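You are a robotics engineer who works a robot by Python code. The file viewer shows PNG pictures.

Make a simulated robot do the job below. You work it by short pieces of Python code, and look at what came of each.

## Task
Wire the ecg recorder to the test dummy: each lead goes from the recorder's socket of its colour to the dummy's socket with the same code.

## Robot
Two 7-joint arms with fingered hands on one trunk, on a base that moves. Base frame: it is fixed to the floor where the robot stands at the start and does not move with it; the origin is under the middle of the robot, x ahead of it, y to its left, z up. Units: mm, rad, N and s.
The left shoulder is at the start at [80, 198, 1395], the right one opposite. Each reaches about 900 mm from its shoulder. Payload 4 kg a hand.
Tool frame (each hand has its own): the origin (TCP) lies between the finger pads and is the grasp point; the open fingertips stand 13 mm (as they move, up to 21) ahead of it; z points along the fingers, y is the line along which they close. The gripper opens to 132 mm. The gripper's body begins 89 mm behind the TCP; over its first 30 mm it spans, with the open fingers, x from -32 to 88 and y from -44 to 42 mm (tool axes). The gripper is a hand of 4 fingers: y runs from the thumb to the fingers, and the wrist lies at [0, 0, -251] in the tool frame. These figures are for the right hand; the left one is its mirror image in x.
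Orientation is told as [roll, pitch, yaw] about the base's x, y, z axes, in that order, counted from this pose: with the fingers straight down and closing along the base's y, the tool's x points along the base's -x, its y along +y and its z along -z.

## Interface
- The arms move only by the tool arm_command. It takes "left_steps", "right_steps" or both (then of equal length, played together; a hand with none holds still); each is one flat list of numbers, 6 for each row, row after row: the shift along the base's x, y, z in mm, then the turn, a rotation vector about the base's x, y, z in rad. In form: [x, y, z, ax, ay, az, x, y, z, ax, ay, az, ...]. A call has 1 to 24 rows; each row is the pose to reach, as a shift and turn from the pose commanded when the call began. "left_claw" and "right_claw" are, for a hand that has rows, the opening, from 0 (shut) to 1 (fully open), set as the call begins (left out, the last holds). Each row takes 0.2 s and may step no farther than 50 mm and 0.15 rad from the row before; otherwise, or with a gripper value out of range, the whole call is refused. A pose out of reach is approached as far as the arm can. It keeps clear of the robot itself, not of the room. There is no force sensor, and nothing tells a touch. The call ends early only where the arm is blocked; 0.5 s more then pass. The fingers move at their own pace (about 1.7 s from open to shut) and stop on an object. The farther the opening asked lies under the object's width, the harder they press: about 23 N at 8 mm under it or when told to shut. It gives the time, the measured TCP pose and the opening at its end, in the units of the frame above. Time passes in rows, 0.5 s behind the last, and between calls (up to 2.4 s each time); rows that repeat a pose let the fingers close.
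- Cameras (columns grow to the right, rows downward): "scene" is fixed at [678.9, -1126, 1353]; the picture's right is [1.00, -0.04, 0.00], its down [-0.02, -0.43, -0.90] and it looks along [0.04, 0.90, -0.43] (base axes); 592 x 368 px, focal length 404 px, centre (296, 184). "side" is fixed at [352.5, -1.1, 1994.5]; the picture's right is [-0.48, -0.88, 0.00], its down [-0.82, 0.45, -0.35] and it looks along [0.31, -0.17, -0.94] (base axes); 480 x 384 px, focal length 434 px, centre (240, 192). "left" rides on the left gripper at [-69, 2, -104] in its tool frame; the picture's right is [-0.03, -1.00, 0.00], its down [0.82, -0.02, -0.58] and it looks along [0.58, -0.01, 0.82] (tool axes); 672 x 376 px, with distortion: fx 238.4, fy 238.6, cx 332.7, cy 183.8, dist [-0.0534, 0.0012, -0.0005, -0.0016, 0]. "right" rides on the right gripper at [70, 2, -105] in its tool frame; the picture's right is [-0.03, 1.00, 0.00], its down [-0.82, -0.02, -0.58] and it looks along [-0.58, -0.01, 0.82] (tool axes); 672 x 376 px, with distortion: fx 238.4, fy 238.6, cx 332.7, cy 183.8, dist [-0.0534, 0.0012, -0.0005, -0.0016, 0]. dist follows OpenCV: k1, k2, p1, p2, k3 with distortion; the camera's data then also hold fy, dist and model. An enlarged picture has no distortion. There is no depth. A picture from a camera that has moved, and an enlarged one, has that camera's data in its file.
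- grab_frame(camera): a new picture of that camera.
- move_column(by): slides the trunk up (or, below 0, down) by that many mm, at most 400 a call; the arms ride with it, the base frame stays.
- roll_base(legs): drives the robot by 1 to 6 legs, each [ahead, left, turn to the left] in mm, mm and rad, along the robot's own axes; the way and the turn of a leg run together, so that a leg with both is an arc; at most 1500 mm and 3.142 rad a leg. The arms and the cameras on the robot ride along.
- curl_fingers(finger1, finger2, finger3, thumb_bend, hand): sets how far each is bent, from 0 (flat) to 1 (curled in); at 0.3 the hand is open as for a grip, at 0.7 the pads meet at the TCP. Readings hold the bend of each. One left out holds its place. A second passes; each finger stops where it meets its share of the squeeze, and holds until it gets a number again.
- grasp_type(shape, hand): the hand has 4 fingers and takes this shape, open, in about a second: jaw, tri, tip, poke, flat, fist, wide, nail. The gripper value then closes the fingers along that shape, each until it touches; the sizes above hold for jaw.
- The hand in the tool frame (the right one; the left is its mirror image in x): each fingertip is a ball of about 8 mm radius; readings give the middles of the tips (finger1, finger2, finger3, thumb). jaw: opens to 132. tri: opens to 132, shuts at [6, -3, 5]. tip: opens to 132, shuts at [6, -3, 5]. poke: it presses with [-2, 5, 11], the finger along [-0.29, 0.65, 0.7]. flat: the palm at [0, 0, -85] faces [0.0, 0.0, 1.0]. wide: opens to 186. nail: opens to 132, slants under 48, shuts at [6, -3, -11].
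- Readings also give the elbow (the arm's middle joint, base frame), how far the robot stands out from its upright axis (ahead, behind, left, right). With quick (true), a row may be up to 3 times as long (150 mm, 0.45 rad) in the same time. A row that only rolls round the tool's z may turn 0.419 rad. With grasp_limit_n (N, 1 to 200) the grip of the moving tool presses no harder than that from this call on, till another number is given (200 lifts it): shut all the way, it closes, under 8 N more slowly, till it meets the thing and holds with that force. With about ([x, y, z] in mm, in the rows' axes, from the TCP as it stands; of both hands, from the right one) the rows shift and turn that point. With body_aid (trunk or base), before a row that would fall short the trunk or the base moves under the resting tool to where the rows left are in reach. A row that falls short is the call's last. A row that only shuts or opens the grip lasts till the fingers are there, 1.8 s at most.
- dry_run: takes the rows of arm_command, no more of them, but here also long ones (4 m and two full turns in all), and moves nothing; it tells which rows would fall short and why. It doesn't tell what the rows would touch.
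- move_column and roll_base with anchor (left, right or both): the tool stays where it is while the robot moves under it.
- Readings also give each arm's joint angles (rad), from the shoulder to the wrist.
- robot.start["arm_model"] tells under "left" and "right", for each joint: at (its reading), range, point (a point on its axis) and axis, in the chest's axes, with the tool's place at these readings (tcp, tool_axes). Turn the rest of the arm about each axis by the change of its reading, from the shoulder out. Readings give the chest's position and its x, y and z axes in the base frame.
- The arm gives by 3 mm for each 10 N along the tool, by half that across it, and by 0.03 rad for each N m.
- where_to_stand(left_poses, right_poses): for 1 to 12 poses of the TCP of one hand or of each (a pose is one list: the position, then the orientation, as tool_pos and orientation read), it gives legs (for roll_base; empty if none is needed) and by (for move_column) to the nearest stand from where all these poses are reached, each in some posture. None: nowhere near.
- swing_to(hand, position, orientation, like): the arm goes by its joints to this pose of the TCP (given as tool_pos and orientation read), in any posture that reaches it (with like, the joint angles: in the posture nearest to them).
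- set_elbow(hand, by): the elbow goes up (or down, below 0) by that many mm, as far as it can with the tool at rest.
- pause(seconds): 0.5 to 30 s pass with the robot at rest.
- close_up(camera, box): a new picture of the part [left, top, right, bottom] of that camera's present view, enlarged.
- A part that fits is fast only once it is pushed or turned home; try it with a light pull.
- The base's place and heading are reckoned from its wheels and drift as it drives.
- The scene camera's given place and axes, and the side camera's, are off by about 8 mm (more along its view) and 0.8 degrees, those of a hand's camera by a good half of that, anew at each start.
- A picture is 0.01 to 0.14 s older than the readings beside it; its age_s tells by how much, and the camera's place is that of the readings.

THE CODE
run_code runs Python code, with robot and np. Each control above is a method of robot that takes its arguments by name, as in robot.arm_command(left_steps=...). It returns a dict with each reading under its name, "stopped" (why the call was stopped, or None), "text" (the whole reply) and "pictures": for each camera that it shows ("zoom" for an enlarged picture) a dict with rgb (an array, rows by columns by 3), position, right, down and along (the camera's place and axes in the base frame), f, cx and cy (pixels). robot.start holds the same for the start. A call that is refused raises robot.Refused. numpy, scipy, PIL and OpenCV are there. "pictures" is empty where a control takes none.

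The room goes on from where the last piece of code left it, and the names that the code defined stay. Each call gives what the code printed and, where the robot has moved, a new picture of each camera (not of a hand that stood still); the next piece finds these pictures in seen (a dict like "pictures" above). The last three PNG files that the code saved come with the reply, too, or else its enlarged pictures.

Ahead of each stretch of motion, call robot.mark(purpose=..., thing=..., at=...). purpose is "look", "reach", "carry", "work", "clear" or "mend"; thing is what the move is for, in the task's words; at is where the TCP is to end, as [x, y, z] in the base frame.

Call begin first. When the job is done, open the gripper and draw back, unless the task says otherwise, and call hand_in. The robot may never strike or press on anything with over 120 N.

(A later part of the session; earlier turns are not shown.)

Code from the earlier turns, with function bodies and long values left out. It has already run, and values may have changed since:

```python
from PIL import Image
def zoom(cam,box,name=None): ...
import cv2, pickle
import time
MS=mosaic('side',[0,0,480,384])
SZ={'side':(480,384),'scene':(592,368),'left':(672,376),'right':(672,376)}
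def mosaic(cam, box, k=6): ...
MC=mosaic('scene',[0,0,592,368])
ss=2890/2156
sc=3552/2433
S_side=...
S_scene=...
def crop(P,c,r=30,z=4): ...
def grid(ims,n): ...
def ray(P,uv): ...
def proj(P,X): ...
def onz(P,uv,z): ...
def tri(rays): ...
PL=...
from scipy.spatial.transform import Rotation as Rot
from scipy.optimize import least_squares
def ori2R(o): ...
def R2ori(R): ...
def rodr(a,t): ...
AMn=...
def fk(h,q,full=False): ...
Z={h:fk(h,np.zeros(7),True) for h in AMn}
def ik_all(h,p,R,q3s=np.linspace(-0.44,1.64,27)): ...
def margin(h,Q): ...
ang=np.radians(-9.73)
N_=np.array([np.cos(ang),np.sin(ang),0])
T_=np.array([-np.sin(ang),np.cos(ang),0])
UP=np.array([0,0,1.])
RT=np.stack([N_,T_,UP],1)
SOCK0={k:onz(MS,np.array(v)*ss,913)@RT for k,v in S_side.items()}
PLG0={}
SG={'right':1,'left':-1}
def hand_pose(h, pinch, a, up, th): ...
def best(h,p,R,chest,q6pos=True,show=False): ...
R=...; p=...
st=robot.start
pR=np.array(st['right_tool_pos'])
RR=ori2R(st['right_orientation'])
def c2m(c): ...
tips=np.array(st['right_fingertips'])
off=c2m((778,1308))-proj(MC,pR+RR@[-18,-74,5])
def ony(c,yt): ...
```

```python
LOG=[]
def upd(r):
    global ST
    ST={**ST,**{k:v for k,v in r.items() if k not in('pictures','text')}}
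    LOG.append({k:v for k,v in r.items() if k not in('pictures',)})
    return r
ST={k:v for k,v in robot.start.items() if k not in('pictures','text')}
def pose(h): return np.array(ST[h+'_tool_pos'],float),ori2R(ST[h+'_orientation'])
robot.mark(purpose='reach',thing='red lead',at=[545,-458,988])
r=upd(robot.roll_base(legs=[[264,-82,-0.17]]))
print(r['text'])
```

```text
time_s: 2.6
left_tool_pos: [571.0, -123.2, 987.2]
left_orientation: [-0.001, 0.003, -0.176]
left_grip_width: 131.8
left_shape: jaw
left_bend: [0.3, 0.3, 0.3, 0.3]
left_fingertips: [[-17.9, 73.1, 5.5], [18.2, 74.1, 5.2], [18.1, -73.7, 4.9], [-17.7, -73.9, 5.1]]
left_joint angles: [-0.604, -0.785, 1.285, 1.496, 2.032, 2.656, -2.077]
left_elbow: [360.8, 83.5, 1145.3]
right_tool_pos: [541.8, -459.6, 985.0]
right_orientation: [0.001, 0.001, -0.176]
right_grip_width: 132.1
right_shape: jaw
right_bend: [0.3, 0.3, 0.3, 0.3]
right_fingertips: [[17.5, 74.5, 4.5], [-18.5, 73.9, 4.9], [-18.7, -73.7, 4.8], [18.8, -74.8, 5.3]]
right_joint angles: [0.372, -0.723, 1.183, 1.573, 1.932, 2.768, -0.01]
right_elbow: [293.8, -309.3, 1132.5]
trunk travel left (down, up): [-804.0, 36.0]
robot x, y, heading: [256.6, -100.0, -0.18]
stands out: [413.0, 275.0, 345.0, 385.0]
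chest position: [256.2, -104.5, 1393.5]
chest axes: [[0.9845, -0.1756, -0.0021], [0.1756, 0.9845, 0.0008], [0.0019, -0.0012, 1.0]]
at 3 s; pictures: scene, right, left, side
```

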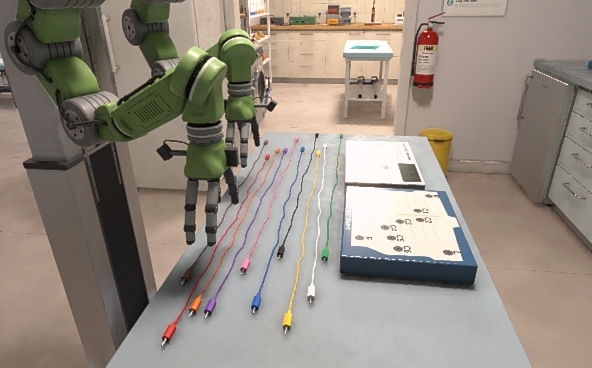

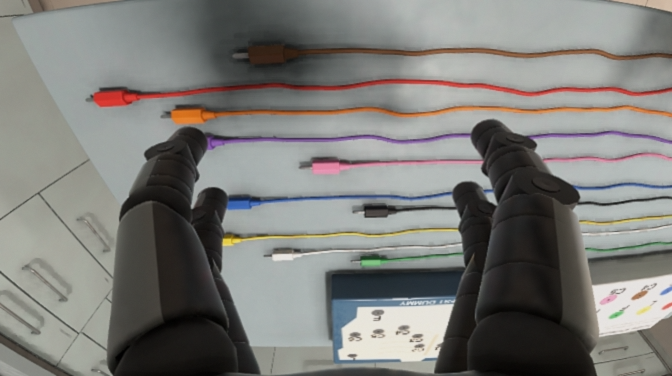

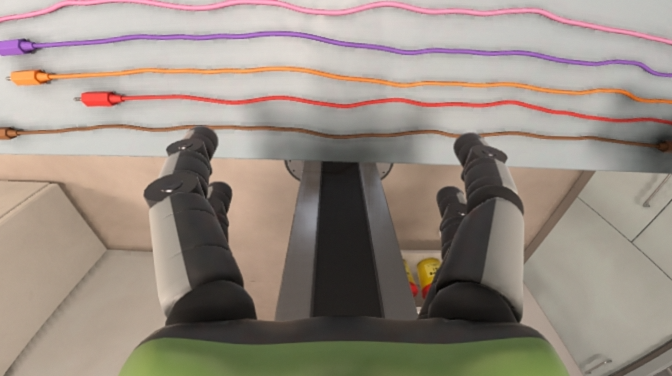

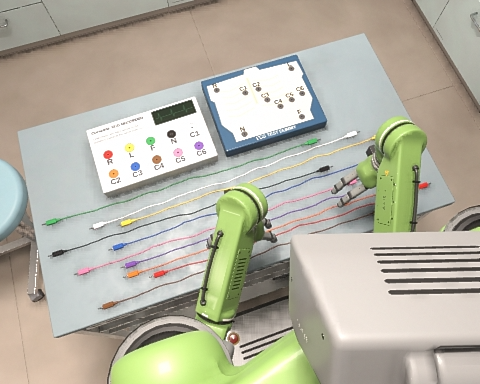

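```python
def zc(cam,c,k=6):
    W,H=SZ[cam]; w,h=W/k,H/k
    x0=np.clip(c[0]-w/2,0,W-w); y0=np.clip(c[1]-h/2,0,H-h)
    p=robot.close_up(camera=cam,box=[float(x0),float(y0),float(x0+w),float(y0+h)])['pictures']['zoom']
    p=dict(p); p['cam']=cam
    if cam in('left','right'): p['tool']=pose(cam)
    return p
V1={}
for k,c in {'brown':(265,54),'red':(113,97),'orange':(187,116),'pink':(325,164),'black':(375,210),'white':(285,255),'green':(372,260),'dummy':(385,330),'rec':(630,295)}.items(): V1['right',k]=zc('right',c)
for k,c in {'red':(100,98),'orange':(30,77)}.items(): V1['left',k]=zc('left',c)
for k,p in V1.items(): print(k,p['f'],p['cx'],p['cy'],p['position'],p['along'].round(4).tolist(),p['right'].round(4).tolist())
Image.fromarray(grid([V1[k]['rgb'] for k in [('right','brown'),('right','red'),('right','pink'),('right','dummy'),('left','red'),('right','rec')]],2)).save('a.png')
```

```text
('right', 'brown') 1323.8 725.1 929.0 [ 474.4 -447.2 1090. ] [0.5649, -0.1148, -0.8171] [0.2007, 0.9796, 0.0011]
('right', 'red') 1183.5 1505.8 652.4 [ 474.4 -447.2 1090. ] [0.5649, -0.1148, -0.8171] [0.2007, 0.9796, 0.0011]
('right', 'orange') 1322.5 1173.1 578.7 [ 474.4 -447.2 1090. ] [0.5649, -0.1148, -0.8171] [0.2007, 0.9796, 0.0011]
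('right', 'pink') 1423.0 382.1 307.4 [ 474.4 -447.2 1090. ] [0.5649, -0.1148, -0.8171] [0.2007, 0.9796, 0.0011]
('right', 'black') 1412.2 80.9 31.3 [ 474.4 -447.2 1090. ] [0.5649, -0.1148, -0.8171] [0.2007, 0.9796, 0.0011]
('right', 'white') 1393.9 620.1 -233.9 [ 474.4 -447.2 1090. ] [0.5649, -0.1148, -0.8171] [0.2007, 0.9796, 0.0011]
('right', 'green') 1387.0 100.8 -262.0 [ 474.4 -447.2 1090. ] [0.5649, -0.1148, -0.8171] [0.2007, 0.9796, 0.0011]
('right', 'dummy') 1291.3 37.3 -630.2 [ 474.4 -447.2 1090. ] [0.5649, -0.1148, -0.8171] [0.2007, 0.9796, 0.0011]
('right', 'rec') 923.8 -943.5 -315.7 [ 474.4 -447.2 1090. ] [0.5649, -0.1148, -0.8171] [0.2007, 0.9796, 0.0011]
('left', 'red') 1155.2 1554.2 640.0 [ 641.4 -134.9 1090.2] [-0.5725, 0.0881, -0.8151] [-0.1516, -0.9885, -0.0004]
('left', 'orange') 1016.5 1662.5 703.2 [ 641.4 -134.9 1090.2] [-0.5725, 0.0881, -0.8151] [-0.1516, -0.9885, -0.0004]
at 3 s; pictures: a.png
```

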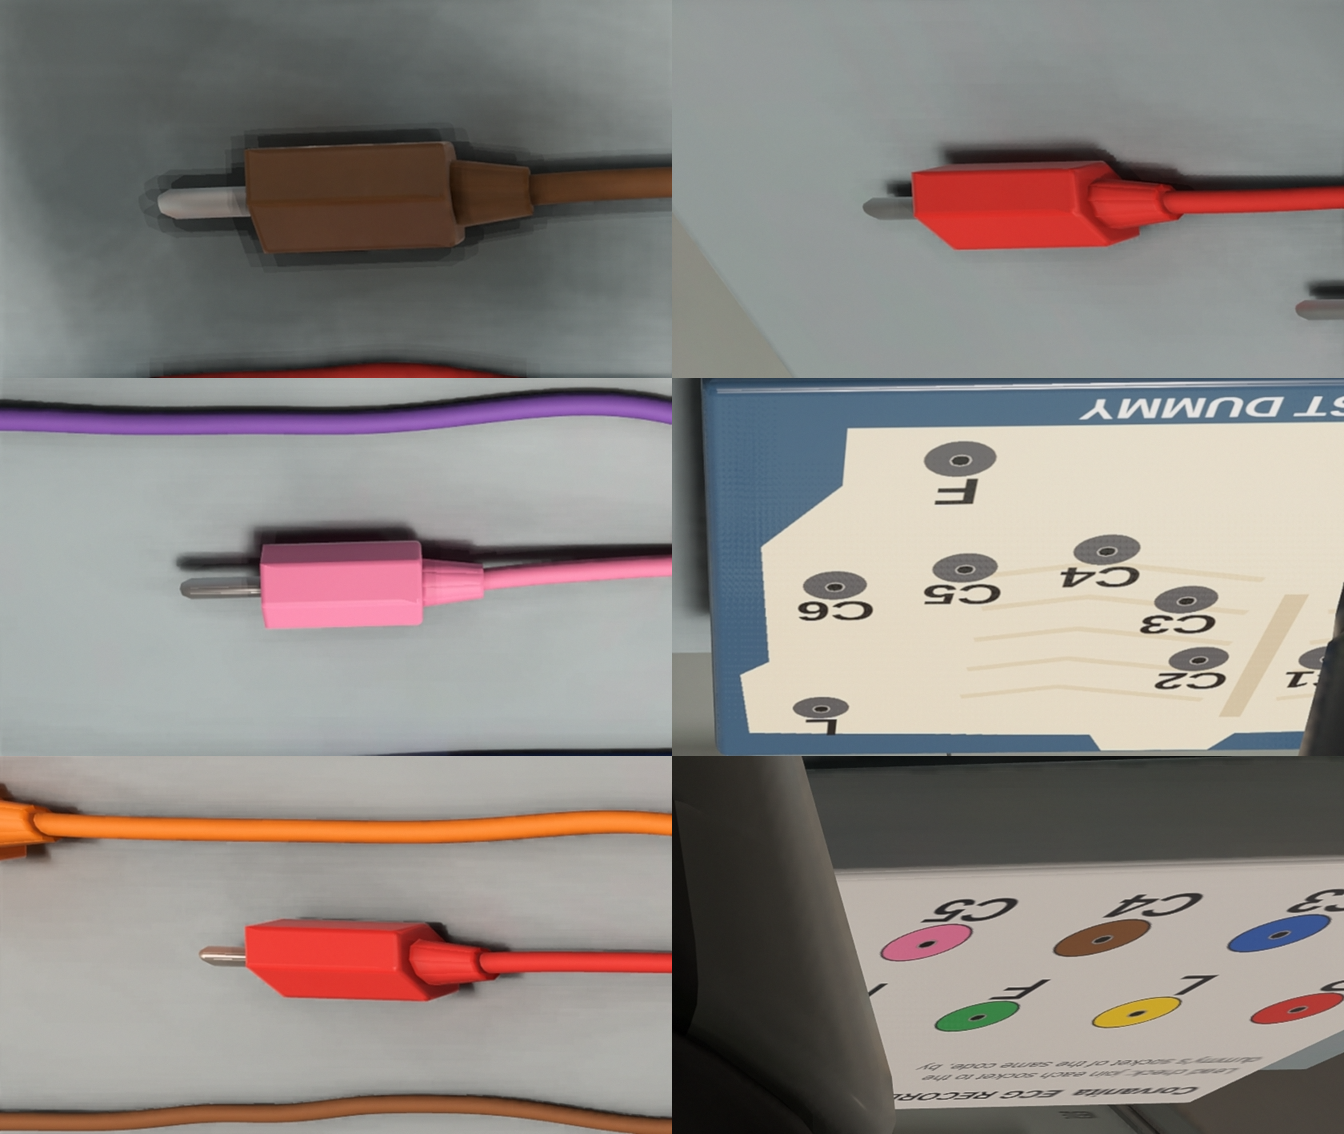

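```python
from scipy.ndimage import map_coordinates, gaussian_filter
from scipy.spatial import ConvexHull
DIM=dict(Rb=7.2,Lb=26.,c=1.0,r1=4.2,r2=3.1,Lr=10.,Lp=14.,rp=2.0)
def plug_parts(D):
    a6=np.radians(np.arange(6)*60); a16=np.arange(24)*2*np.pi/24
    ring=lambda s,r,a:np.stack([np.full(len(a),s),r*np.sin(a),r*np.cos(a)],1)
    return [np.vstack([ring(0,D['Rb'],a6),ring(-D['Lb']+D['c'],D['Rb'],a6),ring(-D['Lb'],D['Rb']-D['c'],a6)]),
            np.vstack([ring(-D['Lb'],D['r1'],a16),ring(-D['Lb']-D['Lr'],D['r2'],a16)]),
            np.vstack([ring(0,D['rp'],a16),ring(D['Lp']-2.2,D['rp'],a16),ring(D['Lp'],0.9,a16)]),
            np.vstack([ring(-D['Lb']-D['Lr'],2.0,a16),ring(-D['Lb']-D['Lr']-15,2.0,a16)])]
def samp(img,pts):
    p=pts.astype(np.float32); return cv2.remap(img,p[...,0]-0.5,p[...,1]-0.5,cv2.INTER_LINEAR,borderMode=cv2.BORDER_REPLICATE)
def fimg(P):
    if '_f' not in P: P['_f']=cv2.GaussianBlur(P['rgb'].astype(np.float32),(0,0),0.6)
    return P['_f']
def sil_samples(P,X,R,D,step=4,parts=(0,1)):
    PP=plug_parts(D); uv=[proj(P,X+v@R.T) for v in PP]
    hulls=[ConvexHull(u) for u in uv]; S=[]
    for k in parts:
        hv=hulls[k].vertices
        for i,j in zip(hv,np.roll(hv,-1)):
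            d=uv[k][j]-uv[k][i]; L=np.linalg.norm(d); n=int(L/step)
            if n<1: continue
            nr=np.array([d[1],-d[0]])/L
            for t in (np.arange(n)+0.5)/n:
                p=uv[k][i]+t*d; ok=True
                for m in range(4):
                    if m!=k and (hulls[m].equations[:,:2]@(p+nr*1.5)+hulls[m].equations[:,2]).max()<0.5: ok=False
                if ok: S.append((k,i,j,t,*p,*nr))
    return np.array(S),uv
def pin_class(c,name,ref):
    s=c.sum(-1)+30
    if name=='white': return np.clip((c.min(-1)-ref.min()*0.72)/(ref.min()*0.15),0,1)
    if name=='black': return np.clip((ref.mean()*1.7+25-c.mean(-1))/20,0,1)
    ch=(c+10)/s[...,None]-1/3; r=(ref+10)/(ref.sum()+30)-1/3; nr=np.linalg.norm(r); u=r/nr
    al=ch@u; pe=np.linalg.norm(ch-al[...,None]*u,axis=-1)
    return np.clip((al/nr-0.3)/0.3,0,1)*np.clip((0.6-pe/np.maximum(al,1e-3))/0.25,0,1)
def find_edges(P,S,name,ref,rng=6,thr=10):
    img=fimg(P); ts=np.arange(-rng-3,rng+3.01,0.5)
    pts=S[:,None,4:6]+ts[None,:,None]*S[:,None,6:8]
    c=samp(img,pts); cl=pin_class(c,name,ref)
    g=np.linalg.norm(c[:,7:-5]-c[:,5:-7],axis=-1)
    w=cl[:,:-12]*(1-cl[:,12:]); w=np.where(S[:,0:1]==2,1,w)
    sc=g*w*np.exp(-0.5*(ts[6:-6]/(rng*1.0))**2)
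    i=np.clip(sc.argmax(1),1,sc.shape[1]-2); r=np.arange(len(S))
    for _ in range(2):
        i=np.clip(i+(g[r,i+1]>g[r,i])-(g[r,i-1]>g[r,i]),1,sc.shape[1]-2)
    a,b,cc=g[r,i-1],g[r,i],g[r,i+1]; off=np.clip(0.5*(a-cc)/np.minimum(a-2*b+cc,-1e-6),-1,1)
    t=ts[6:-6][i]+off*0.5; H,W=img.shape[:2]
    ok=(sc.max(1)>thr)&(S[:,4]>3)&(S[:,4]<W-3)&(S[:,5]>3)&(S[:,5]<H-3)
    E=S.copy(); E[:,4:6]+=t[:,None]*S[:,6:8]; return E[ok]
def edge_res(P,E,X,R,D,PP=None):
    PP=PP or plug_parts(D); off=np.cumsum([0]+[len(p) for p in PP]); V=np.vstack(PP)
    uv=proj(P,X+V@R.T); k=E[:,0].astype(int); a=uv[off[k]+E[:,1].astype(int)]; b=uv[off[k]+E[:,2].astype(int)]
    d=b-a; d/=np.linalg.norm(d,axis=1)[:,None]; q=E[:,4:6]-a
    return q[:,0]*d[:,1]-q[:,1]*d[:,0]
def ref_color(P,X,R,D):
    pts=proj(P,X+np.array([[s,y,0] for s in np.linspace(-20,-5,6) for y in(-2,0,2)])@R.T)
    return np.median(samp(fimg(P),pts[None])[0],0)
def Ryaw(y): return rodr(UP,y)
def draw_plug(P,X,R,D,z=1,box=None,E=None):
    im=P['rgb']; c=proj(P,X+R@[-11,0,0])
    if box: 
        x0,y0=int(c[0]-box[0]),int(c[1]-box[1]); im=cv2.warpAffine(im,np.array([[1,0,-x0],[0,1,-y0]],float),(2*box[0],2*box[1]))
    else: x0=y0=0
    im=np.ascontiguousarray(cv2.resize(im,None,fx=z,fy=z,interpolation=cv2.INTER_CUBIC))
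    for v in plug_parts(D)[:3]:
        u=(proj(P,X+v@R.T)-[x0,y0])*z-0.5; h=u[ConvexHull(u).vertices]
        cv2.polylines(im,[(h*16).astype(np.int32)],True,(0,255,255),1,cv2.LINE_AA,4)
    if E is not None:
        for e in E: cv2.circle(im,tuple((((e[4:6]-[x0,y0])*z-0.5)*16).astype(int)),16,(255,0,255),-1,cv2.LINE_AA,4)
    return im
def fit_flat(P,name,X,yaw,D,rngs=(10,6,3,2),freez=False,ref=None):
    x=np.array([X[0],X[1],yaw,X[2]])
    for rg in rngs:
        Xc=np.array([x[0],x[1],x[3]]); R=Ryaw(x[2]); S,_=sil_samples(P,Xc,R,D,step=3)
        E=find_edges(P,S,name,ref if ref is not None else ref_color(P,Xc,R,D),rg); PP=plug_parts(D)
        f=lambda v:np.r_[edge_res(P,E,np.array([v[0],v[1],v[3]]),Ryaw(v[2]),D,PP),(v[3]-X[2])*(0.05 if freez else 100)]
        s=least_squares(f,x,loss='soft_l1',f_scale=0.5); x=s.x
    return np.array([x[0],x[1],x[3]]),x[2],E,np.median(abs(s.fun))
FS={}; ims=[]
for k in PL:
    for h,i in (('left',0),('right',2)):
        tip=onz(MS,np.array(PL[k][i])*ss,879); tl=onz(MS,np.array(PL[k][i+1])*ss,879); a=(tip-tl)/np.linalg.norm(tip-tl)
        X,yw,E,e=fit_flat(MS,k,tip-a*13.5,np.arctan2(a[1],a[0]),DIM,rngs=(4,3,2))
        FS[k,h]=(X,yw,E); ims.append(draw_plug(MS,X,Ryaw(yw),DIM,2,(65,35))); print(k,h,len(E),round(e,2),end='; ')
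Image.fromarray(grid(ims,4)).save('a.png')
```

```text
green left 62 0.4; green right 52 0.44; white left 39 0.14; white right 32 0.24; yellow left 63 0.29; yellow right 52 0.53; black left 60 1.84; black right 54 1.87; blue left 62 0.43; blue right 52 0.51; pink left 65 0.19; pink right 56 0.51; purple left 45 0.19; purple right 55 0.55; orange left 66 0.3; orange right 56 0.59; red left 62 0.34; red right 55 0.71; brown left 56 0.34; brown right 55 0.61;
at 3 s; pictures: a.png
```

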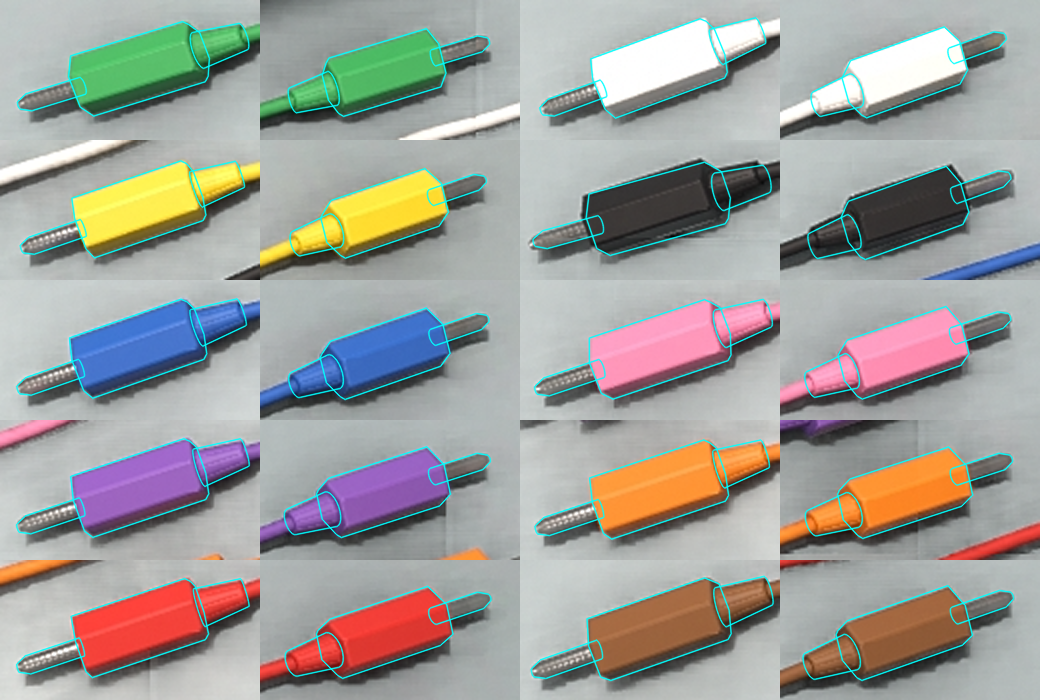

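```python
REF={k:ref_color(MS,FS[k,'right'][0],Ryaw(FS[k,'right'][1]),DIM) for k in PL}
def coarse(P,name,X,R,D,rad,ref=None):
    ref=REF[name] if ref is None else ref
    c=proj(P,X+R@[-13,0,0]); uv=[proj(P,X+v@R.T) for v in plug_parts(D)[:2]]
    lo=np.floor(np.vstack(uv).min(0)-12).astype(int); hi=np.ceil(np.vstack(uv).max(0)+12).astype(int)
    T=np.zeros((hi[1]-lo[1],hi[0]-lo[0]),np.uint8)
    for u in uv: cv2.fillConvexPoly(T,np.round(u[ConvexHull(u).vertices]-lo-0.5).astype(np.int32),1)
    Tm=2*T.astype(np.float32)-cv2.dilate(T,np.ones((17,17),np.uint8))
    sub=cv2.warpAffine(P['rgb'],np.array([[1,0,-lo[0]+rad],[0,1,-lo[1]+rad]],float),(T.shape[1]+2*rad,T.shape[0]+2*rad),borderValue=(130,130,130)).astype(np.float32)
    cl=pin_class(sub,name,ref).astype(np.float32)
    m=cv2.matchTemplate(cl,Tm,cv2.TM_CCORR); j,i=np.unravel_index(m.argmax(),m.shape)
    return np.array([i-rad,j-rad],float),m.max()/T.sum()
def locate_flat(P,name,X,yaw,rad=80,rngs=(10,6,3,2)):
    R=Ryaw(yaw); d,s=coarse(P,name,X,R,DIM,rad); M=X+R@[-13,0,0]
    X2=X+onz(P,proj(P,M)+d,M[2])-M
    return fit_flat(P,name,X2,yaw,DIM,rngs)
OBS=[]  # (view, 'plug', key, E) or (view,'pt',key,uv)
MS['cam']='side'; MC['cam']='scene'
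for key,(X,yw,E) in FS.items():
    if key[0]!='black': OBS.append((MS,'plug',key,E))
ims=[]
for (cam,k),P in V1.items():
    if k in PL and k not in('black','white') and (cam,k)!=('left','orange'):
        X,yw,E,e=locate_flat(P,k,FS[k,cam][0],FS[k,cam][1],120); OBS.append((P,'plug',(k,cam),E)); print(cam,k,(X-FS[k,cam][0]),round(e,2))
        ims.append(draw_plug(P,X,Ryaw(yw),DIM,1,(200,80)))
ims2=[]
for key,(X0,yw0,_) in FS.items():
    if key[0] in('black','white'): continue
    X,yw,E,e=locate_flat(MC,key[0],X0+[0,0,-5],yw0,45,(5,3,2)); OBS.append((MC,'plug',key,E)); ims2.append(draw_plug(MC,X,Ryaw(yw),DIM,1,(75,100)))
Image.fromarray(grid(ims,2)).save('a.png');Image.fromarray(grid(ims2,8)).save('b.png')
```

```text
right brown [-3.38  3.65 -0.  ] 0.64
right red [-5.53 -2.4   0.  ] 0.23
right orange [-3.28 -0.41  0.  ] 0.09
right pink [1.39 2.64 0.  ] 0.16
right green [8.4  1.24 0.  ] 0.91
left red [ 1.   -8.66 -0.  ] 0.81
at 3 s; pictures: a.png, b.png
```

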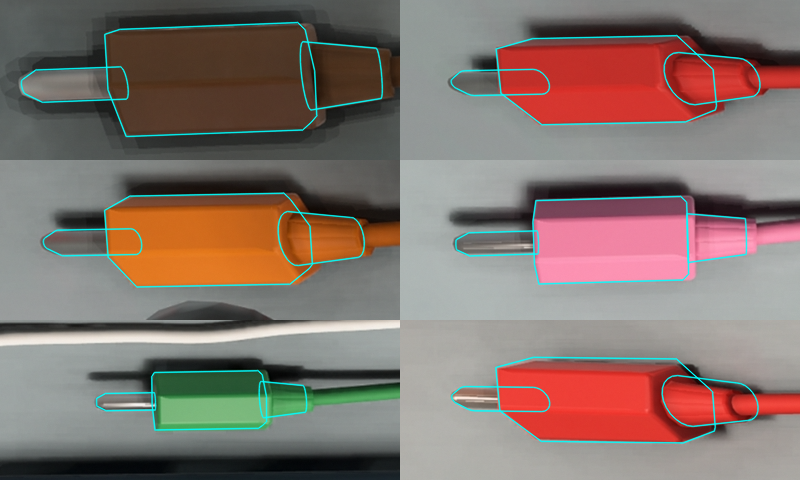

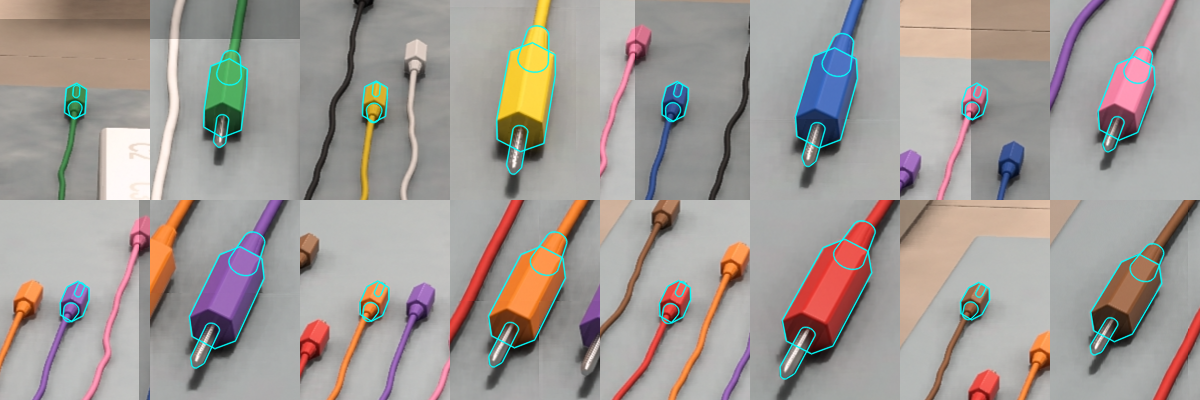

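```python
def disc_edges(P,X,r,rng=4,n=72,thr=12):
    a=np.arange(n)*2*np.pi/n; c=lambda aa:X+r*np.stack([np.cos(aa),np.sin(aa),0*aa],1)
    uv=proj(P,c(a)); tg=proj(P,c(a+0.01))-uv; tg/=np.linalg.norm(tg,axis=1)[:,None]; nr=np.stack([tg[:,1],-tg[:,0]],1)
    nr*=np.sign(((uv-proj(P,X))*nr).sum(1))[:,None]
    ts=np.arange(-rng-1,rng+1.01,0.5); v=samp(fimg(P),uv[:,None]+ts[None,:,None]*nr[:,None]).mean(-1)
    g=v[:,2:]-v[:,:-2]; i=np.clip((g*np.exp(-0.5*(ts[1:-1]/(1.5*rng))**2)).argmax(1),1,g.shape[1]-2); q=np.arange(n)
    A,B,C=g[q,i-1],g[q,i],g[q,i+1]; t=ts[1:-1][i]+0.5*np.clip(0.5*(A-C)/np.minimum(A-2*B+C,-1e-6),-1,1)
    H,W=P['rgb'].shape[:2]; ok=(B>thr)&(uv[:,0]>4)&(uv[:,0]<W-4)&(uv[:,1]>4)&(uv[:,1]<H-4)
    return np.c_[a,uv+t[:,None]*nr,nr][ok]
def disc_res(P,E,X,r):
    uv=proj(P,X+r*np.stack([np.cos(E[:,0]),np.sin(E[:,0]),0*E[:,0]],1)); return ((E[:,1:3]-uv)*E[:,3:5]).sum(1)
def fit_disc(P,X,r,rngs=(4,3,2),thr=12):
    x=np.array([X[0],X[1],r])
    for rg in rngs:
        E=disc_edges(P,np.array([x[0],x[1],X[2]]),x[2],rg,thr=thr)
        s=least_squares(lambda v:disc_res(P,E,np.array([v[0],v[1],X[2]]),v[2]),x,loss='cauchy',f_scale=0.4); x=s.x
    return np.array([x[0],x[1],X[2]]),x[2],E[abs(s.fun)<1],np.median(abs(s.fun))
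RD={'r':13.,'d':9.}
SK={}
def add_disc(P,k,uv,z=913,**kw):
    X,r,E,e=fit_disc(P,onz(P,uv,z),RD[k[0]],**kw); print(k,round(r,2),len(E),round(e,2),(proj(P,X)-uv).round(1),end='; ')
    if len(E)>40: OBS.append((P,'pt',k,proj(P,X)))
    return X
for k,v in S_side.items(): SK[k]=add_disc(MS,k,np.array(v)*ss+0.5)
print()
for k,v in S_scene.items(): add_disc(MC,k,np.array(v)*sc+0.5,thr=4)
print()
for k,v in {'dF':(961,460),'dC5':(965,569),'dC6':(834,587),'dC4':(1106,551),'dC3':(1186,601),'dC2':(1198,660),'dL':(821,709)}.items(): add_disc(V1['right','dummy'],k,np.array(v)-[672,378.])
for k,v in {'rC5':(927,943),'rC4':(1102,939),'rC3':(1280,935),'rF':(977,1017),'rL':(1136,1013),'rR':(1297,1010)}.items(): add_disc(V1['right','rec'],k,np.array(v)-[672,756.])
```

```text
rR 13.24 72 0.07 [0.7 1.3]; rL 13.33 72 0.08 [0.4 1.4]; rF 13.27 72 0.06 [-0.1  0.5]; rN 13.16 72 0.08 [0.6 0.2]; rC1 13.38 72 0.07 [-0.3  0.3]; rC2 13.28 72 0.06 [0.5 0.7]; rC3 13.25 72 0.08 [0.8 0.6]; rC4 13.24 72 0.05 [0.9 1.1]; rC5 13.33 72 0.08 [0.7 0.7]; rC6 13.27 72 0.08 [0.4 0.8]; dR 9.03 72 0.06 [-0.1  0.5]; dL 9.05 72 0.08 [0.2 0.3]; dC1 9.12 72 0.1 [-0.2  0.6]; dC2 9.1 72 0.08 [0.8 0.5]; dC3 9.1 72 0.06 [0.5 0.7]; dC4 9.1 72 0.08 [0.2 0.7]; dC5 9.13 72 0.08 [0.7 0. ]; dC6 9.12 72 0.08 [0.6 1.1]; dF 9.07 72 0.12 [0.2 0.4]; dN 9.06 72 0.09 [0.4 1.1]; 
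rR 13.35 72 0.2 [-1.1 -0.5]; rL 13.58 72 0.22 [-0.   0.7]; rF 13.38 72 0.21 [-0.9 -0.1]; rN 13.3 72 0.18 [-0.9  0.4]; rC1 13.61 71 0.26 [-1.4  1.6]; dR 9.09 72 0.12 [-0.3  0.3]; dL 9.16 72 0.11 [0.3 0.7]; dC1 9.18 72 0.13 [0.2 1.6]; dC2 9.23 72 0.17 [0.1 1.2]; dC3 9.21 72 0.17 [-0.3  0.9]; dC4 9.2 72 0.15 [-0.8  1.8]; dC5 9.21 72 0.16 [0.5 1.9]; dC6 9.21 72 0.15 [0.6 1.3]; dF 9.15 72 0.16 [0.1 1.1]; dN 9.11 72 0.11 [-0.6  1.1]; 
dF 9.8 72 0.08 [-0.8 -0.7]; dC5 9.84 72 0.09 [ 0.1 -0.8]; dC6 9.84 72 0.07 [ 1.  -1.4]; dC4 9.82 72 0.07 [ 0.9 -0.9]; dC3 9.82 72 0.07 [ 0.1 -1.1]; dC2 9.81 72 0.05 [ 0.7 -0.8]; dL 9.79 72 0.12 [-0.1 -1.2]; rC5 14.24 72 0.14 [-1.1  0. ]; rC4 14.11 72 0.09 [-0.6 -0.6]; rC3 14.12 72 0.11 [-1.7 -1.3]; rF 14.15 72 0.09 [-0.3 -0.4]; rL 14.25 72 0.17 [ 0.1 -0.3]; rR 14.08 62 0.09 [-0.1 -1.3];
at 3 s; pictures: none, as the robot has not moved
```

```python
from scipy.sparse import lil_matrix
def rv(v): return Rot.from_rotvec(v).as_matrix()
def camR(P): return np.stack([P['right'],P['down'],P['along']],1)
CAL={c:np.zeros(6) for c in('side','scene','left','right')}
VN={}
def vkey(P): return (P['cam'],)+tuple(np.round(P['position'],1))+tuple(np.round(P['along'],4))
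def corr(P,cal=None,vn=None):
    cal=CAL[P['cam']] if cal is None else cal
    Rc=camR(P); pos=P['position']+Rc@cal[:3]; Rn=Rc@rv(cal[3:]*1e-3)
    if vn is not None:
        Rv=rv(vn[3:]*1e-3); t=P['tool'][0]; pos=t+Rv@(pos-t)+vn[:3]; Rn=Rv@Rn
    Q=dict(P); Q.update(position=pos,right=Rn[:,0],down=Rn[:,1],along=Rn[:,2]); return Q
PLUG={key:np.array([X[0],X[1],yw]) for key,(X,yw,E) in FS.items()}
HZ={'plug':885.,'r':922.,'d':922.}
SKXY={k:v[:2].copy() for k,v in SK.items()}
DK=['Rb','Lb','c','r1','r2','Lr']
def bundle(fitdim=True,extra=None):
    global DIM
    B={}
    for c in CAL: B['cal',c]=CAL[c]
    for P,typ,key,E in OBS:
        if P['cam'] in('left','right'): B['vn',vkey(P)]=VN.get(vkey(P),np.zeros(6))
        if typ=='plug': B['plug',key]=PLUG[key]
        else: B['sk',key]=SKXY[key]
    B['hz',0]=np.array([HZ['plug'],HZ['r'],HZ['d']]); B['dim',0]=np.array([DIM[k] for k in DK]); B['tilt',0]=TILT.copy()
    idx={};n=0
    for k,v in B.items(): idx[k]=np.arange(n,n+len(v)); n+=len(v)
    x0=np.concatenate(list(B.values())).astype(float); d0=B['dim',0].copy()
    def res(x,deps=None):
        out=[]; D=dict(DIM); D.update(zip(DK,x[idx['dim',0]])); PP=plug_parts(D); hz=x[idx['hz',0]]; cache={}; tl=x[idx['tilt',0]]*1e-3
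        for P,typ,key,E in OBS:
            hand=P['cam'] in('left','right'); dp=[('cal',P['cam']),('hz',0),('tilt',0)]+([('vn',vkey(P))] if hand else [])
            if id(P) not in cache: cache[id(P)]=corr(P,x[idx['cal',P['cam']]],x[idx['vn',vkey(P)]] if hand else None)
            Q=cache[id(P)]
            if typ=='plug':
                v=x[idx['plug',key]]; r=edge_res(Q,E,np.array([v[0],v[1],hz[0]+tl@(v[:2]-[750,-200])]),Ryaw(v[2]),D,PP)/0.4*np.sqrt(12/len(E)); dp+=[('plug',key),('dim',0)]
            else:
                v=x[idx['sk',key]]; r=(proj(Q,np.array([v[0],v[1],hz[1 if key[0]=='r' else 2]+tl@(v[:2]-[750,-200])]))-E)/0.25; dp+=[('sk',key)]
            out.append(r)
            if deps is not None: deps.append((len(r),dp))
        for k in B:
            v=x[idx[k]]; r=None
            if k[0]=='cal': r=v/(np.array([8,8,12,10,10,10]) if k[1] in('side','scene') else np.array([3,3,4,6,6,6]))
            if k[0]=='vn': r=v/np.array([.7,.7,.7,2,2,2])
            if k[0]=='dim': r=(v-d0)/(1 if fitdim else 1e-3)
            if k[0]=='tilt': r=v/0.5
            if r is not None:
                out.append(r)
                if deps is not None: deps.append((len(r),[k]))
        if extra:
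            for f,dp in extra:
                r=f(lambda k:x[idx[k]]); out.append(r)
                if deps is not None: deps.append((len(r),dp))
        return np.concatenate(out)
    deps=[]; r0=res(x0,deps); J=lil_matrix((len(r0),n),dtype=int); o=0
    for m,dp in deps:
        for k in dp: J[o:o+m,idx[k]]=1
        o+=m
    from scipy.optimize._numdiff import approx_derivative, group_columns
    grp=group_columns(J)
    s=least_squares(res,x0,jac=lambda x:approx_derivative(res,x,method='2-point',abs_step=1e-4,sparsity=(J,grp)).toarray(),loss='soft_l1',f_scale=1.5,x_scale='jac',max_nfev=25); x=s.x
    sd=np.sqrt(np.diag(np.linalg.inv(s.jac.T@s.jac)))
    for k in B:
        v=x[idx[k]]
        if k[0]=='cal': CAL[k[1]]=v; print(k,v,'sd',sd[idx[k]])
        if k[0]=='vn': VN[k[1]]=v
        if k[0]=='plug': PLUG[k[1]]=v
        if k[0]=='sk': SKXY[k[1]]=v
    TILT[:]=x[idx['tilt',0]]
    HZ['plug'],HZ['r'],HZ['d']=x[idx['hz',0]]; DIM=dict(DIM); DIM.update(zip(DK,x[idx['dim',0]]))
    print('hz',x[idx['hz',0]],sd[idx['hz',0]],'dim',x[idx['dim',0]],'tilt',TILT,'rms',np.sqrt(np.mean(s.fun**2)).round(2))
    return s
TILT=np.zeros(2)
def plugX(key): v=PLUG[key]; return np.array([v[0],v[1],HZ['plug']+1e-3*TILT@(v[:2]-[750,-200])]),Ryaw(v[2])
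def sockX(k): v=SKXY[k]; return np.array([v[0],v[1],HZ[k[0]]+1e-3*TILT@(v-[750,-200])])
def reedge(rg=4):
    for i,(P,typ,key,E) in enumerate(OBS):
        if typ=='plug':
            Q=corr(P,None,VN.get(vkey(P))); X,R=plugX(key); S,_=sil_samples(Q,X,R,DIM,step=3)
            OBS[i]=(P,typ,key,find_edges(P,S,key[0],ref_color(Q,X,R,DIM),rg))
t=time.time(); s=bundle(); reedge(6); s=bundle(); reedge(3); s=bundle(); print(time.time()-t); print(VN.values())
```

```text
('cal', 'side') [-0.13 -0.47 -3.06  0.41 -0.02  1.77] sd [4.1  4.01 7.64 3.23 3.03 3.81]
('cal', 'scene') [-5.58 -3.91  0.33  3.86 -5.96  8.98] sd [4.46 3.58 6.57 1.69 3.88 3.69]
('cal', 'left') [-0.29  0.06  0.02 -0.15 -0.04 -0.43] sd [2.54 2.66 3.5  5.46 5.58 5.16]
('cal', 'right') [-0.37  0.31  1.69 -0.2   0.46 -5.56] sd [2.44 2.53 3.25 3.46 3.34 4.04]
hz [884.33 920.42 915.01] [3.97 3.84 3.98] dim [ 7.05 25.97  1.17  3.99  2.9   9.48] tilt [ 6.81 -1.41] rms 10.93
Traceback (most recent call last):
  File "code18", line 82, in <module>
    t=time.time(); s=bundle(); reedge(6); s=bundle(); reedge(3); s=bundle(); print(time.time()-t); print(VN.values())
                                            ~~~~~~^^
  File "code18", line 56, in bundle
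    deps=[]; r0=res(x0,deps); J=lil_matrix((len(r0),n),dtype=int); o=0
                ~~~^^^^^^^^^
  File "code18", line 37, in res
    v=x[idx['plug',key]]; r=edge_res(Q,E,np.array([v[0],v[1],hz[0]+tl@(v[:2]-[750,-200])]),Ryaw(v[2]),D,PP)/0.4*np.sqrt(12/len(E)); dp+=[('plug',key),('dim',0)]
                                                                                                                        ~~^~~~~~~
ZeroDivisionError: division by zero
at 3 s; pictures: none, as the robot has not moved
```

```python
import inspect, types
from scipy.optimize._numdiff import approx_derivative, group_columns
def gn(res,x0,J,it=8):
    grp=group_columns(J); x=x0.copy()
    for i in range(it):
        r=res(x); Jm=approx_derivative(res,x,method='2-point',abs_step=1e-5,sparsity=(J,grp)).toarray()
        w=np.ones(len(r)) if i<2 else 1/np.sqrt(1+(r/2)**2)
        Jw=Jm*w[:,None]; dx=np.linalg.solve(Jw.T@Jw+1e-6*np.eye(len(x)),-Jw.T@(r*w)); x=x+dx
    return types.SimpleNamespace(x=x,jac=Jw,fun=res(x))
def bundle(fitdim=True,extra=None,it=7):
    global DIM
    B={}; OB=[o for o in OBS if o[1]!='plug' or len(o[3])>8]
    for c in CAL: B['cal',c]=CAL[c]
    for P,typ,key,E in OB:
        if P['cam'] in('left','right'): B['vn',vkey(P)]=VN.get(vkey(P),np.zeros(6))
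        if typ=='plug': B['plug',key]=PLUG[key]
        else: B['sk',key]=SKXY[key]
    B['hz',0]=np.array([HZ['plug'],HZ['r'],HZ['d']]); B['dim',0]=np.array([DIM[k] for k in DK]); B['tilt',0]=TILT.copy()
    idx={};n=0
    for k,v in B.items(): idx[k]=np.arange(n,n+len(v)); n+=len(v)
    x0=np.concatenate(list(B.values())).astype(float); d0=B['dim',0].copy(); VK={id(o[0]):vkey(o[0]) for o in OB}
    def res(x,deps=None):
        out=[]; D=dict(DIM); D.update(zip(DK,x[idx['dim',0]])); PP=plug_parts(D); hz=x[idx['hz',0]]; cache={}; tl=x[idx['tilt',0]]*1e-3
        for P,typ,key,E in OB:
            hand=P['cam'] in('left','right'); dp=[('cal',P['cam']),('hz',0),('tilt',0)]+([('vn',VK[id(P)])] if hand else [])
            if id(P) not in cache: cache[id(P)]=corr(P,x[idx['cal',P['cam']]],x[idx['vn',VK[id(P)]]] if hand else None)
            Q=cache[id(P)]
            if typ=='plug':
                v=x[idx['plug',key]]; r=edge_res(Q,E,np.array([v[0],v[1],hz[0]+tl@(v[:2]-[750,-200])]),Ryaw(v[2]),D,PP)/0.4*np.sqrt(12/max(len(E),12)); dp+=[('plug',key),('dim',0)]
            else:
                v=x[idx['sk',key]]; r=(proj(Q,np.array([v[0],v[1],hz[1 if key[0]=='r' else 2]+tl@(v[:2]-[750,-200])]))-E)/0.3; dp+=[('sk',key)]
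            out.append(r)
            if deps is not None: deps.append((len(r),dp))
        for k in B:
            v=x[idx[k]]; r=None
            if k[0]=='cal': r=v/(np.array([8,8,12,10,10,10]) if k[1] in('side','scene') else np.array([3,3,4,6,6,6]))
            if k[0]=='vn': r=v/np.array([.7,.7,.7,2,2,2])
            if k[0]=='dim': r=(v-d0)/(1 if fitdim else 1e-3)
            if k[0]=='tilt': r=v/0.5
            if r is not None:
                out.append(r)
                if deps is not None: deps.append((len(r),[k]))
        for f,dp in (extra or []):
            r=f(lambda k:x[idx[k]]); out.append(r)
            if deps is not None: deps.append((len(r),dp))
        return np.concatenate(out)
    deps=[]; r0=res(x0,deps); J=lil_matrix((len(r0),n),dtype=int); o=0
    for m,dp in deps:
        for k in dp: J[o:o+m,idx[k]]=1
        o+=m
    s=gn(res,x0,J,it); x=s.x
    sd=np.sqrt(np.diag(np.linalg.inv(s.jac.T@s.jac)))
    for k in B:
        v=x[idx[k]]
        if k[0]=='cal': CAL[k[1]]=v; print(k,v,'sd',sd[idx[k]])
        if k[0]=='vn': VN[k[1]]=v
        if k[0]=='plug': PLUG[k[1]]=v
        if k[0]=='sk': SKXY[k[1]]=v
    TILT[:]=x[idx['tilt',0]]
    HZ['plug'],HZ['r'],HZ['d']=x[idx['hz',0]]; DIM=dict(DIM); DIM.update(zip(DK,x[idx['dim',0]]))
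    print('hz',x[idx['hz',0]],sd[idx['hz',0]],'dim',x[idx['dim',0]],'tilt',TILT,'rms',np.sqrt(np.mean(s.fun**2)).round(2))
    o=0; s.per=[]
    for (m,dp),ob in zip(deps,OB): s.per.append((ob[0]['cam'],ob[2],np.sqrt(np.mean(s.fun[o:o+m]**2)).round(1))); o+=m
    return s
DIM=dict(Rb=7.1,Lb=26.5,c=.7,r1=4.1,r2=3.0,Lr=10.,Lp=14.,rp=2.0); TILT[:]=0
for i,(P,typ,key,E) in enumerate(OBS):
    if typ=='plug':
        X0,yw0,_=FS[key]
        if P['cam']=='side': E=fit_flat(P,key[0],X0,yw0,DIM,(3,2))[2]
        elif P['cam']=='scene': E=locate_flat(P,key[0],X0+[0,0,-5],yw0,45,(5,3,2))[2]
        else: E=locate_flat(P,key[0],X0+[0,0,3],yw0,120)[2]
        OBS[i]=(P,typ,key,E)
PLUG={key:np.array([X[0],X[1],yw]) for key,(X,yw,E) in FS.items()}
s=bundle(); print([p for p in s.per if p[2]>1.5])
```

```text
('cal', 'side') [-0.72 -1.42  6.28  1.08  3.2  12.25] sd [3.09 2.67 7.68 0.92 1.48 3.49]
('cal', 'scene') [-6.77 -2.97  6.09  3.8  -8.03 11.23] sd [4.01 2.94 6.91 0.53 3.37 1.68]
('cal', 'left') [-3.21  1.2  -5.86  4.9   1.65 -0.98] sd [2.76 2.55 3.03 5.69 5.32 4.62]
('cal', 'right') [-4.46 -1.09  5.72  1.78  2.99 -0.7 ] sd [2.76 2.48 2.78 1.99 2.75 3.35]
hz [883.05 921.11 921.12] [3.3  3.15 3.15] dim [ 6.89 25.96  0.69  3.9   2.7   9.93] tilt [-0.59 -0.31] rms 0.69
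[('scene', ('pink', 'left'), np.float64(2.5)), ('scene', ('purple', 'left'), np.float64(1.6)), ('scene', ('orange', 'left'), np.float64(2.6)), ('scene', ('red', 'left'), np.float64(2.0))]
at 3 s; pictures: none, as the robot has not moved
```

```python
from scipy.interpolate import CubicSpline, PchipInterpolator
TH=np.radians(72); SP=21.5
def chest(): return np.array(ST['chest position']),np.array(ST['chest axes']).T
def reach(h,p,R,dz=0):
    c,Rc=chest(); return best(h,Rc.T@(p-c-[0,0,dz]),Rc.T@R,np.zeros(3))
def path(wps,n):
    # wps: list of (p,R); smooth curve through them, n rows, eased
    P=np.array([w[0] for w in wps]); Rs=Rot.from_matrix([w[1] for w in wps])
    d=[max(np.linalg.norm(P[i+1]-P[i])/45,(Rs[i+1]*Rs[i].inv()).magnitude()/0.135,1e-3) for i in range(len(P)-1)]
    u=np.r_[0,np.cumsum(d)]; s=np.arange(1,n+1)/n; s=0.75*s+0.25*(0.5-0.5*np.cos(np.pi*s))
    from scipy.spatial.transform import Slerp
    uu=np.clip(s*u[-1],0,u[-1]); return list(zip(PchipInterpolator(u,P)(uu),Slerp(u,Rs)(uu).as_matrix()))
def nrows(wps,v=45,w=0.135):
    return int(np.ceil(1.15*sum(max(np.linalg.norm(b[0]-a[0])/v,Rot.from_matrix(b[1]@a[1].T).magnitude()/w) for a,b in zip(wps,wps[1:]))))
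def to_rows(start,poses): return [float(x) for p,R in poses for x in np.r_[p-start[0],Rot.from_matrix(R@start[1].T).as_rotvec()]]
def plan(W,n=None,v=45):
    W={h:[pose(h)]+list(w) for h,w in W.items()}; n=n or max(1,max(nrows(w,v) for w in W.values()))
    return {h:path(w,n) for h,w in W.items()}
def dry(PP):
    n=len(next(iter(PP.values()))); ii=np.unique(np.linspace(0,n-1,min(n,24)).round().astype(int))
    r=robot.dry_run(**{h+'_steps':to_rows(pose(h),[p[i] for i in ii]) for h,p in PP.items()}); return r['text']
def play(PP,claw=None,**kw):
    n=len(next(iter(PP.values()))); start={h:pose(h) for h in PP}; k=int(np.ceil(n/24)); cuts=np.linspace(0,n,k+1).round().astype(int)
    for a,b in zip(cuts,cuts[1:]):
        args={h+'_steps':to_rows(start[h],p[a:b]) for h,p in PP.items()}
        if claw and a==0: args.update({h+'_claw':c for h,c in claw.items()})
        r=upd(robot.arm_command(**args,**kw)); start={h:p[b-1] for h,p in PP.items()}
        if r['stopped']: print('STOPPED',r['stopped']); break
    for h,p in PP.items():
        q=pose(h); print(h,'err',q[0]-p[-1][0],(Rot.from_matrix(q[1]@p[-1][1].T).as_rotvec()*1e3).round(),'q',ST[h+'_joint angles'],'elb',ST[h+'_elbow'])
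    return r
def grasp_pose(col,h,dz=0,back=0,yaw=0):
    X,R=plugX((col,h)); a=R[:,0]; pin=X-a*(SP+back)+[0,0,2.3+dz]
    return hand_pose(h,pin,Ryaw(yaw)@a,UP,TH)
def lean(h,psi): return -np.cos(psi)*N_-SG[h]*np.sin(psi)*T_
def ins_pose(k,h,dz=0,psi=0): return hand_pose(h,sockX(k)+[0,0,SP+dz],-UP,lean(h,psi),TH)
for dz in (0,-40,-70):
    print(dz,[(k,round(reach(h,*ins_pose(k,h,z),dz)[0],2)) for k,h in(('dR','right'),('dL','right'),('rR','left'),('rC1','left')) for z in(0,80)],[(c,h,round(reach(h,*grasp_pose(c,h),dz)[0],2)) for c in('red','brown') for h in SG])
PP=plan({h:[grasp_pose('red',h,dz=85)] for h in SG}); print(len(PP['left']),dry(PP))
```

```text
0 [('dR', -9), ('dR', np.float64(0.3)), ('dL', np.float64(0.08)), ('dL', np.float64(0.23)), ('rR', np.float64(0.27)), ('rR', np.float64(0.46)), ('rC1', np.float64(0.39)), ('rC1', np.float64(0.57))] [('red', 'right', np.float64(0.85)), ('red', 'left', np.float64(0.42)), ('brown', 'right', np.float64(0.6)), ('brown', 'left', np.float64(0.77))]
-40 [('dR', np.float64(0.23)), ('dR', np.float64(0.37)), ('dL', np.float64(0.16)), ('dL', np.float64(0.3)), ('rR', np.float64(0.36)), ('rR', np.float64(0.57)), ('rC1', np.float64(0.48)), ('rC1', np.float64(0.66))] [('red', 'right', np.float64(0.83)), ('red', 'left', np.float64(0.36)), ('brown', 'right', np.float64(0.52)), ('brown', 'left', np.float64(0.7))]
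-70 [('dR', np.float64(0.29)), ('dR', np.float64(0.42)), ('dL', np.float64(0.21)), ('dL', np.float64(0.35)), ('rR', np.float64(0.43)), ('rR', np.float64(0.56)), ('rC1', np.float64(0.54)), ('rC1', np.float64(0.65))] [('red', 'right', np.float64(0.82)), ('red', 'left', np.float64(0.23)), ('brown', 'right', np.float64(0.46)), ('brown', 'left', np.float64(0.65))]
17 right hand would fall short: row 14 (row 14: the arm would meet the robot's body; short by 11.0 mm and 0.105 rad; another posture of the arm reaches the last pose; with body_aid the robot looks for a place from which the rows are in reach)
left fingertips at the last pose, as now bent (base frame): [[548.0, 101.0, 1005.0], [546.0, 90.0, 971.0], [692.0, 65.0, 970.0], [694.0, 76.0, 1005.0]]
right fingertips at the last pose, as now bent (base frame): [[414.0, -635.0, 1007.0], [416.0, -624.0, 973.0], [562.0, -651.0, 973.0], [560.0, -661.0, 1007.0]]
at 3 s; pictures: scene, side
```

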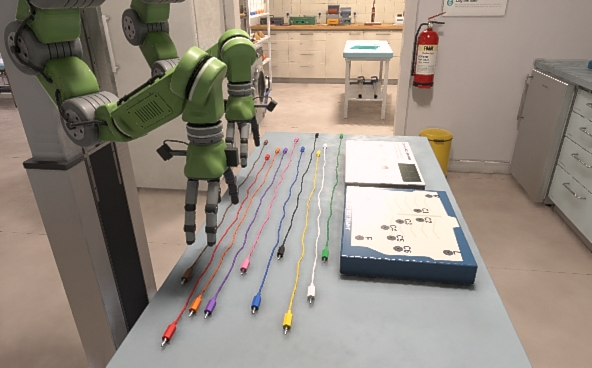

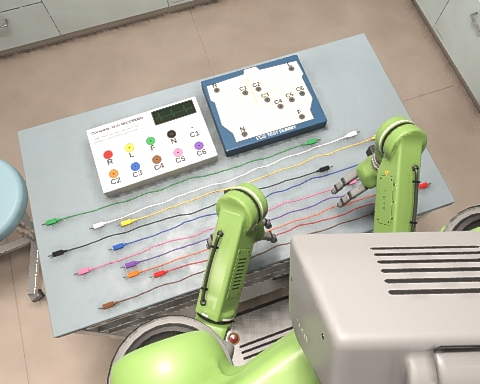

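```python
def drs(PP): return [l for l in dry(PP).split('\n') if 'fingertips' not in l]
for dz in (85,45,0):
    print(dz,'R only',drs(plan({'right':[grasp_pose('red','right',dz=dz)]})))
for dz in (45,0):
    print(dz,'both',drs(plan({h:[grasp_pose('red',h,dz=dz)] for h in SG})))
for col in ('orange','yellow','brown'):
    print(col,drs(plan({h:[grasp_pose(col,h,dz=85)] for h in SG})))
r=robot.dry_run(right_steps=[0,0,1,0,0,0]); print(r.keys(), r['text'])
c,Rc=chest(); p,R=grasp_pose('red','right',dz=85); Q=ik_all('right',Rc.T@(p-c),Rc.T@R); Q=Q[Q[:,5]>0]
for q in Q[::3]: print(q,fk('right',q,True)[2][[2,3]].round().tolist())
```

```text
85 R only ["right hand would fall short: row 14 (row 14: the arm would meet the robot's body; short by 11.0 mm and 0.105 rad; another posture of the arm reaches the last pose; with body_aid the robot looks for a place from which the rows are in reach)"]
45 R only ['every row is in reach']
0 R only ['every row is in reach']
45 both ['every row is in reach']
0 both ['every row is in reach']
orange ['every row is in reach']
yellow ['every row is in reach']
brown ["right hand would fall short: row 3, 4, 5, 6, 7, 8, 9, 10, 11, 12, 13, 14, 15, 16, 17 (row 3: the arm would meet the robot's body; short by 5.0 mm and 0.157 rad; another posture of the arm reaches the last pose; with body_aid the robot looks for a place from which the rows are in reach)"]
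dict_keys(['stopped', 'text', 'every row is in reach', 'right fingertips at the last pose, as now bent (base frame)', 'pictures']) every row is in reach
right fingertips at the last pose, as now bent (base frame): [[535.0, -384.0, 983.0], [571.0, -390.0, 983.0], [545.0, -536.0, 983.0], [509.0, -529.0, 983.0]]
[ 0.19 -0.05 -0.44  2.2   1.38  1.72 -0.72] [[71.0, -195.0, -167.0], [24.0, -186.0, -333.0]]
[ 0.19 -0.17 -0.2   2.09  1.38  1.73 -0.73] [[51.0, -192.0, -165.0], [25.0, -186.0, -335.0]]
[ 0.19 -0.29  0.04  1.96  1.38  1.72 -0.72] [[31.0, -188.0, -161.0], [24.0, -186.0, -332.0]]
[ 0.19 -0.42  0.28  1.82  1.39  1.71 -0.69] [[12.0, -184.0, -153.0], [24.0, -186.0, -324.0]]
[ 0.19 -0.55  0.52  1.67  1.39  1.69 -0.64] [[-7.0, -180.0, -143.0], [25.0, -186.0, -312.0]]
[ 0.19 -0.67  0.76  1.5   1.39  1.67 -0.58] [[-24.0, -177.0, -131.0], [26.0, -187.0, -295.0]]
[ 0.19 -0.8   1.    1.32  1.39  1.64 -0.5 ] [[-39.0, -174.0, -117.0], [29.0, -187.0, -274.0]]
[ 0.19 -0.92  1.24  1.12  1.38  1.61 -0.41] [[-52.0, -171.0, -102.0], [34.0, -188.0, -250.0]]
[ 0.19 -1.03  1.48  0.89  1.38  1.58 -0.3 ] [[-62.0, -169.0, -87.0], [42.0, -190.0, -222.0]]
at 3 s; pictures: scene, side
```

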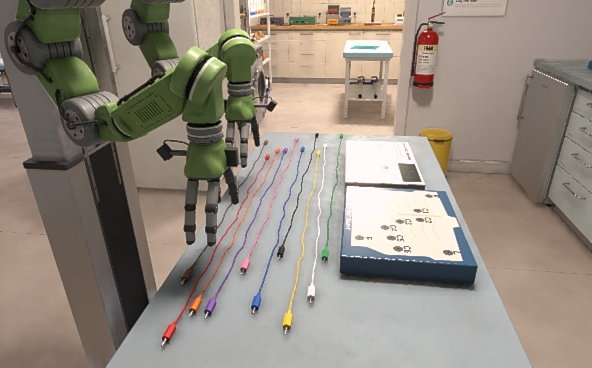

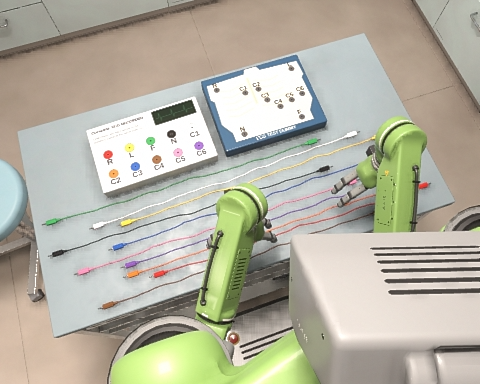

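```python
G={h:grasp_pose('red',h,dz=35) for h in SG}
PP=plan({h:[G[h]] for h in SG}); print(drs(PP))
robot.mark(purpose='reach',thing='red lead',at=G['right'][0].round().tolist())
r=play(PP,claw={'left':0.2,'right':0.2})
for h in SG: print(ST[h+'_fingertips'],ST[h+'_bend'],ST[h+'_grip_width'])
print(ST['chest position'])
```

```text
['every row is in reach']
right err [-1.94  0.02  1.39] [ 0. -3.  4.] q [0.197, -0.682, 0.836, 1.248, 1.388, 1.588, -0.363] elb [256.7, -294.9, 1107.5]
left err [-1.1  -0.24  0.2 ] [ 6.  1. -4.] q [-0.663, -0.572, 1.194, 0.649, 0.826, 2.868, -0.75] elb [390.1, 49.8, 1141.9]
[[18.7, 20.8, 4.7], [-18.1, 20.8, 5.6], [-17.9, -21.3, 4.3], [17.6, -20.9, 5.0]] [0.62, 0.62, 0.62, 0.62] 26.5
[[-17.3, 21.7, 6.5], [18.3, 20.6, 5.1], [18.9, -21.6, 5.2], [-17.9, -20.7, 5.1]] [0.62, 0.62, 0.62, 0.62] 27.0
[254.5, -103.7, 1397.8]
at 7 s; pictures: scene, right, left, side
```

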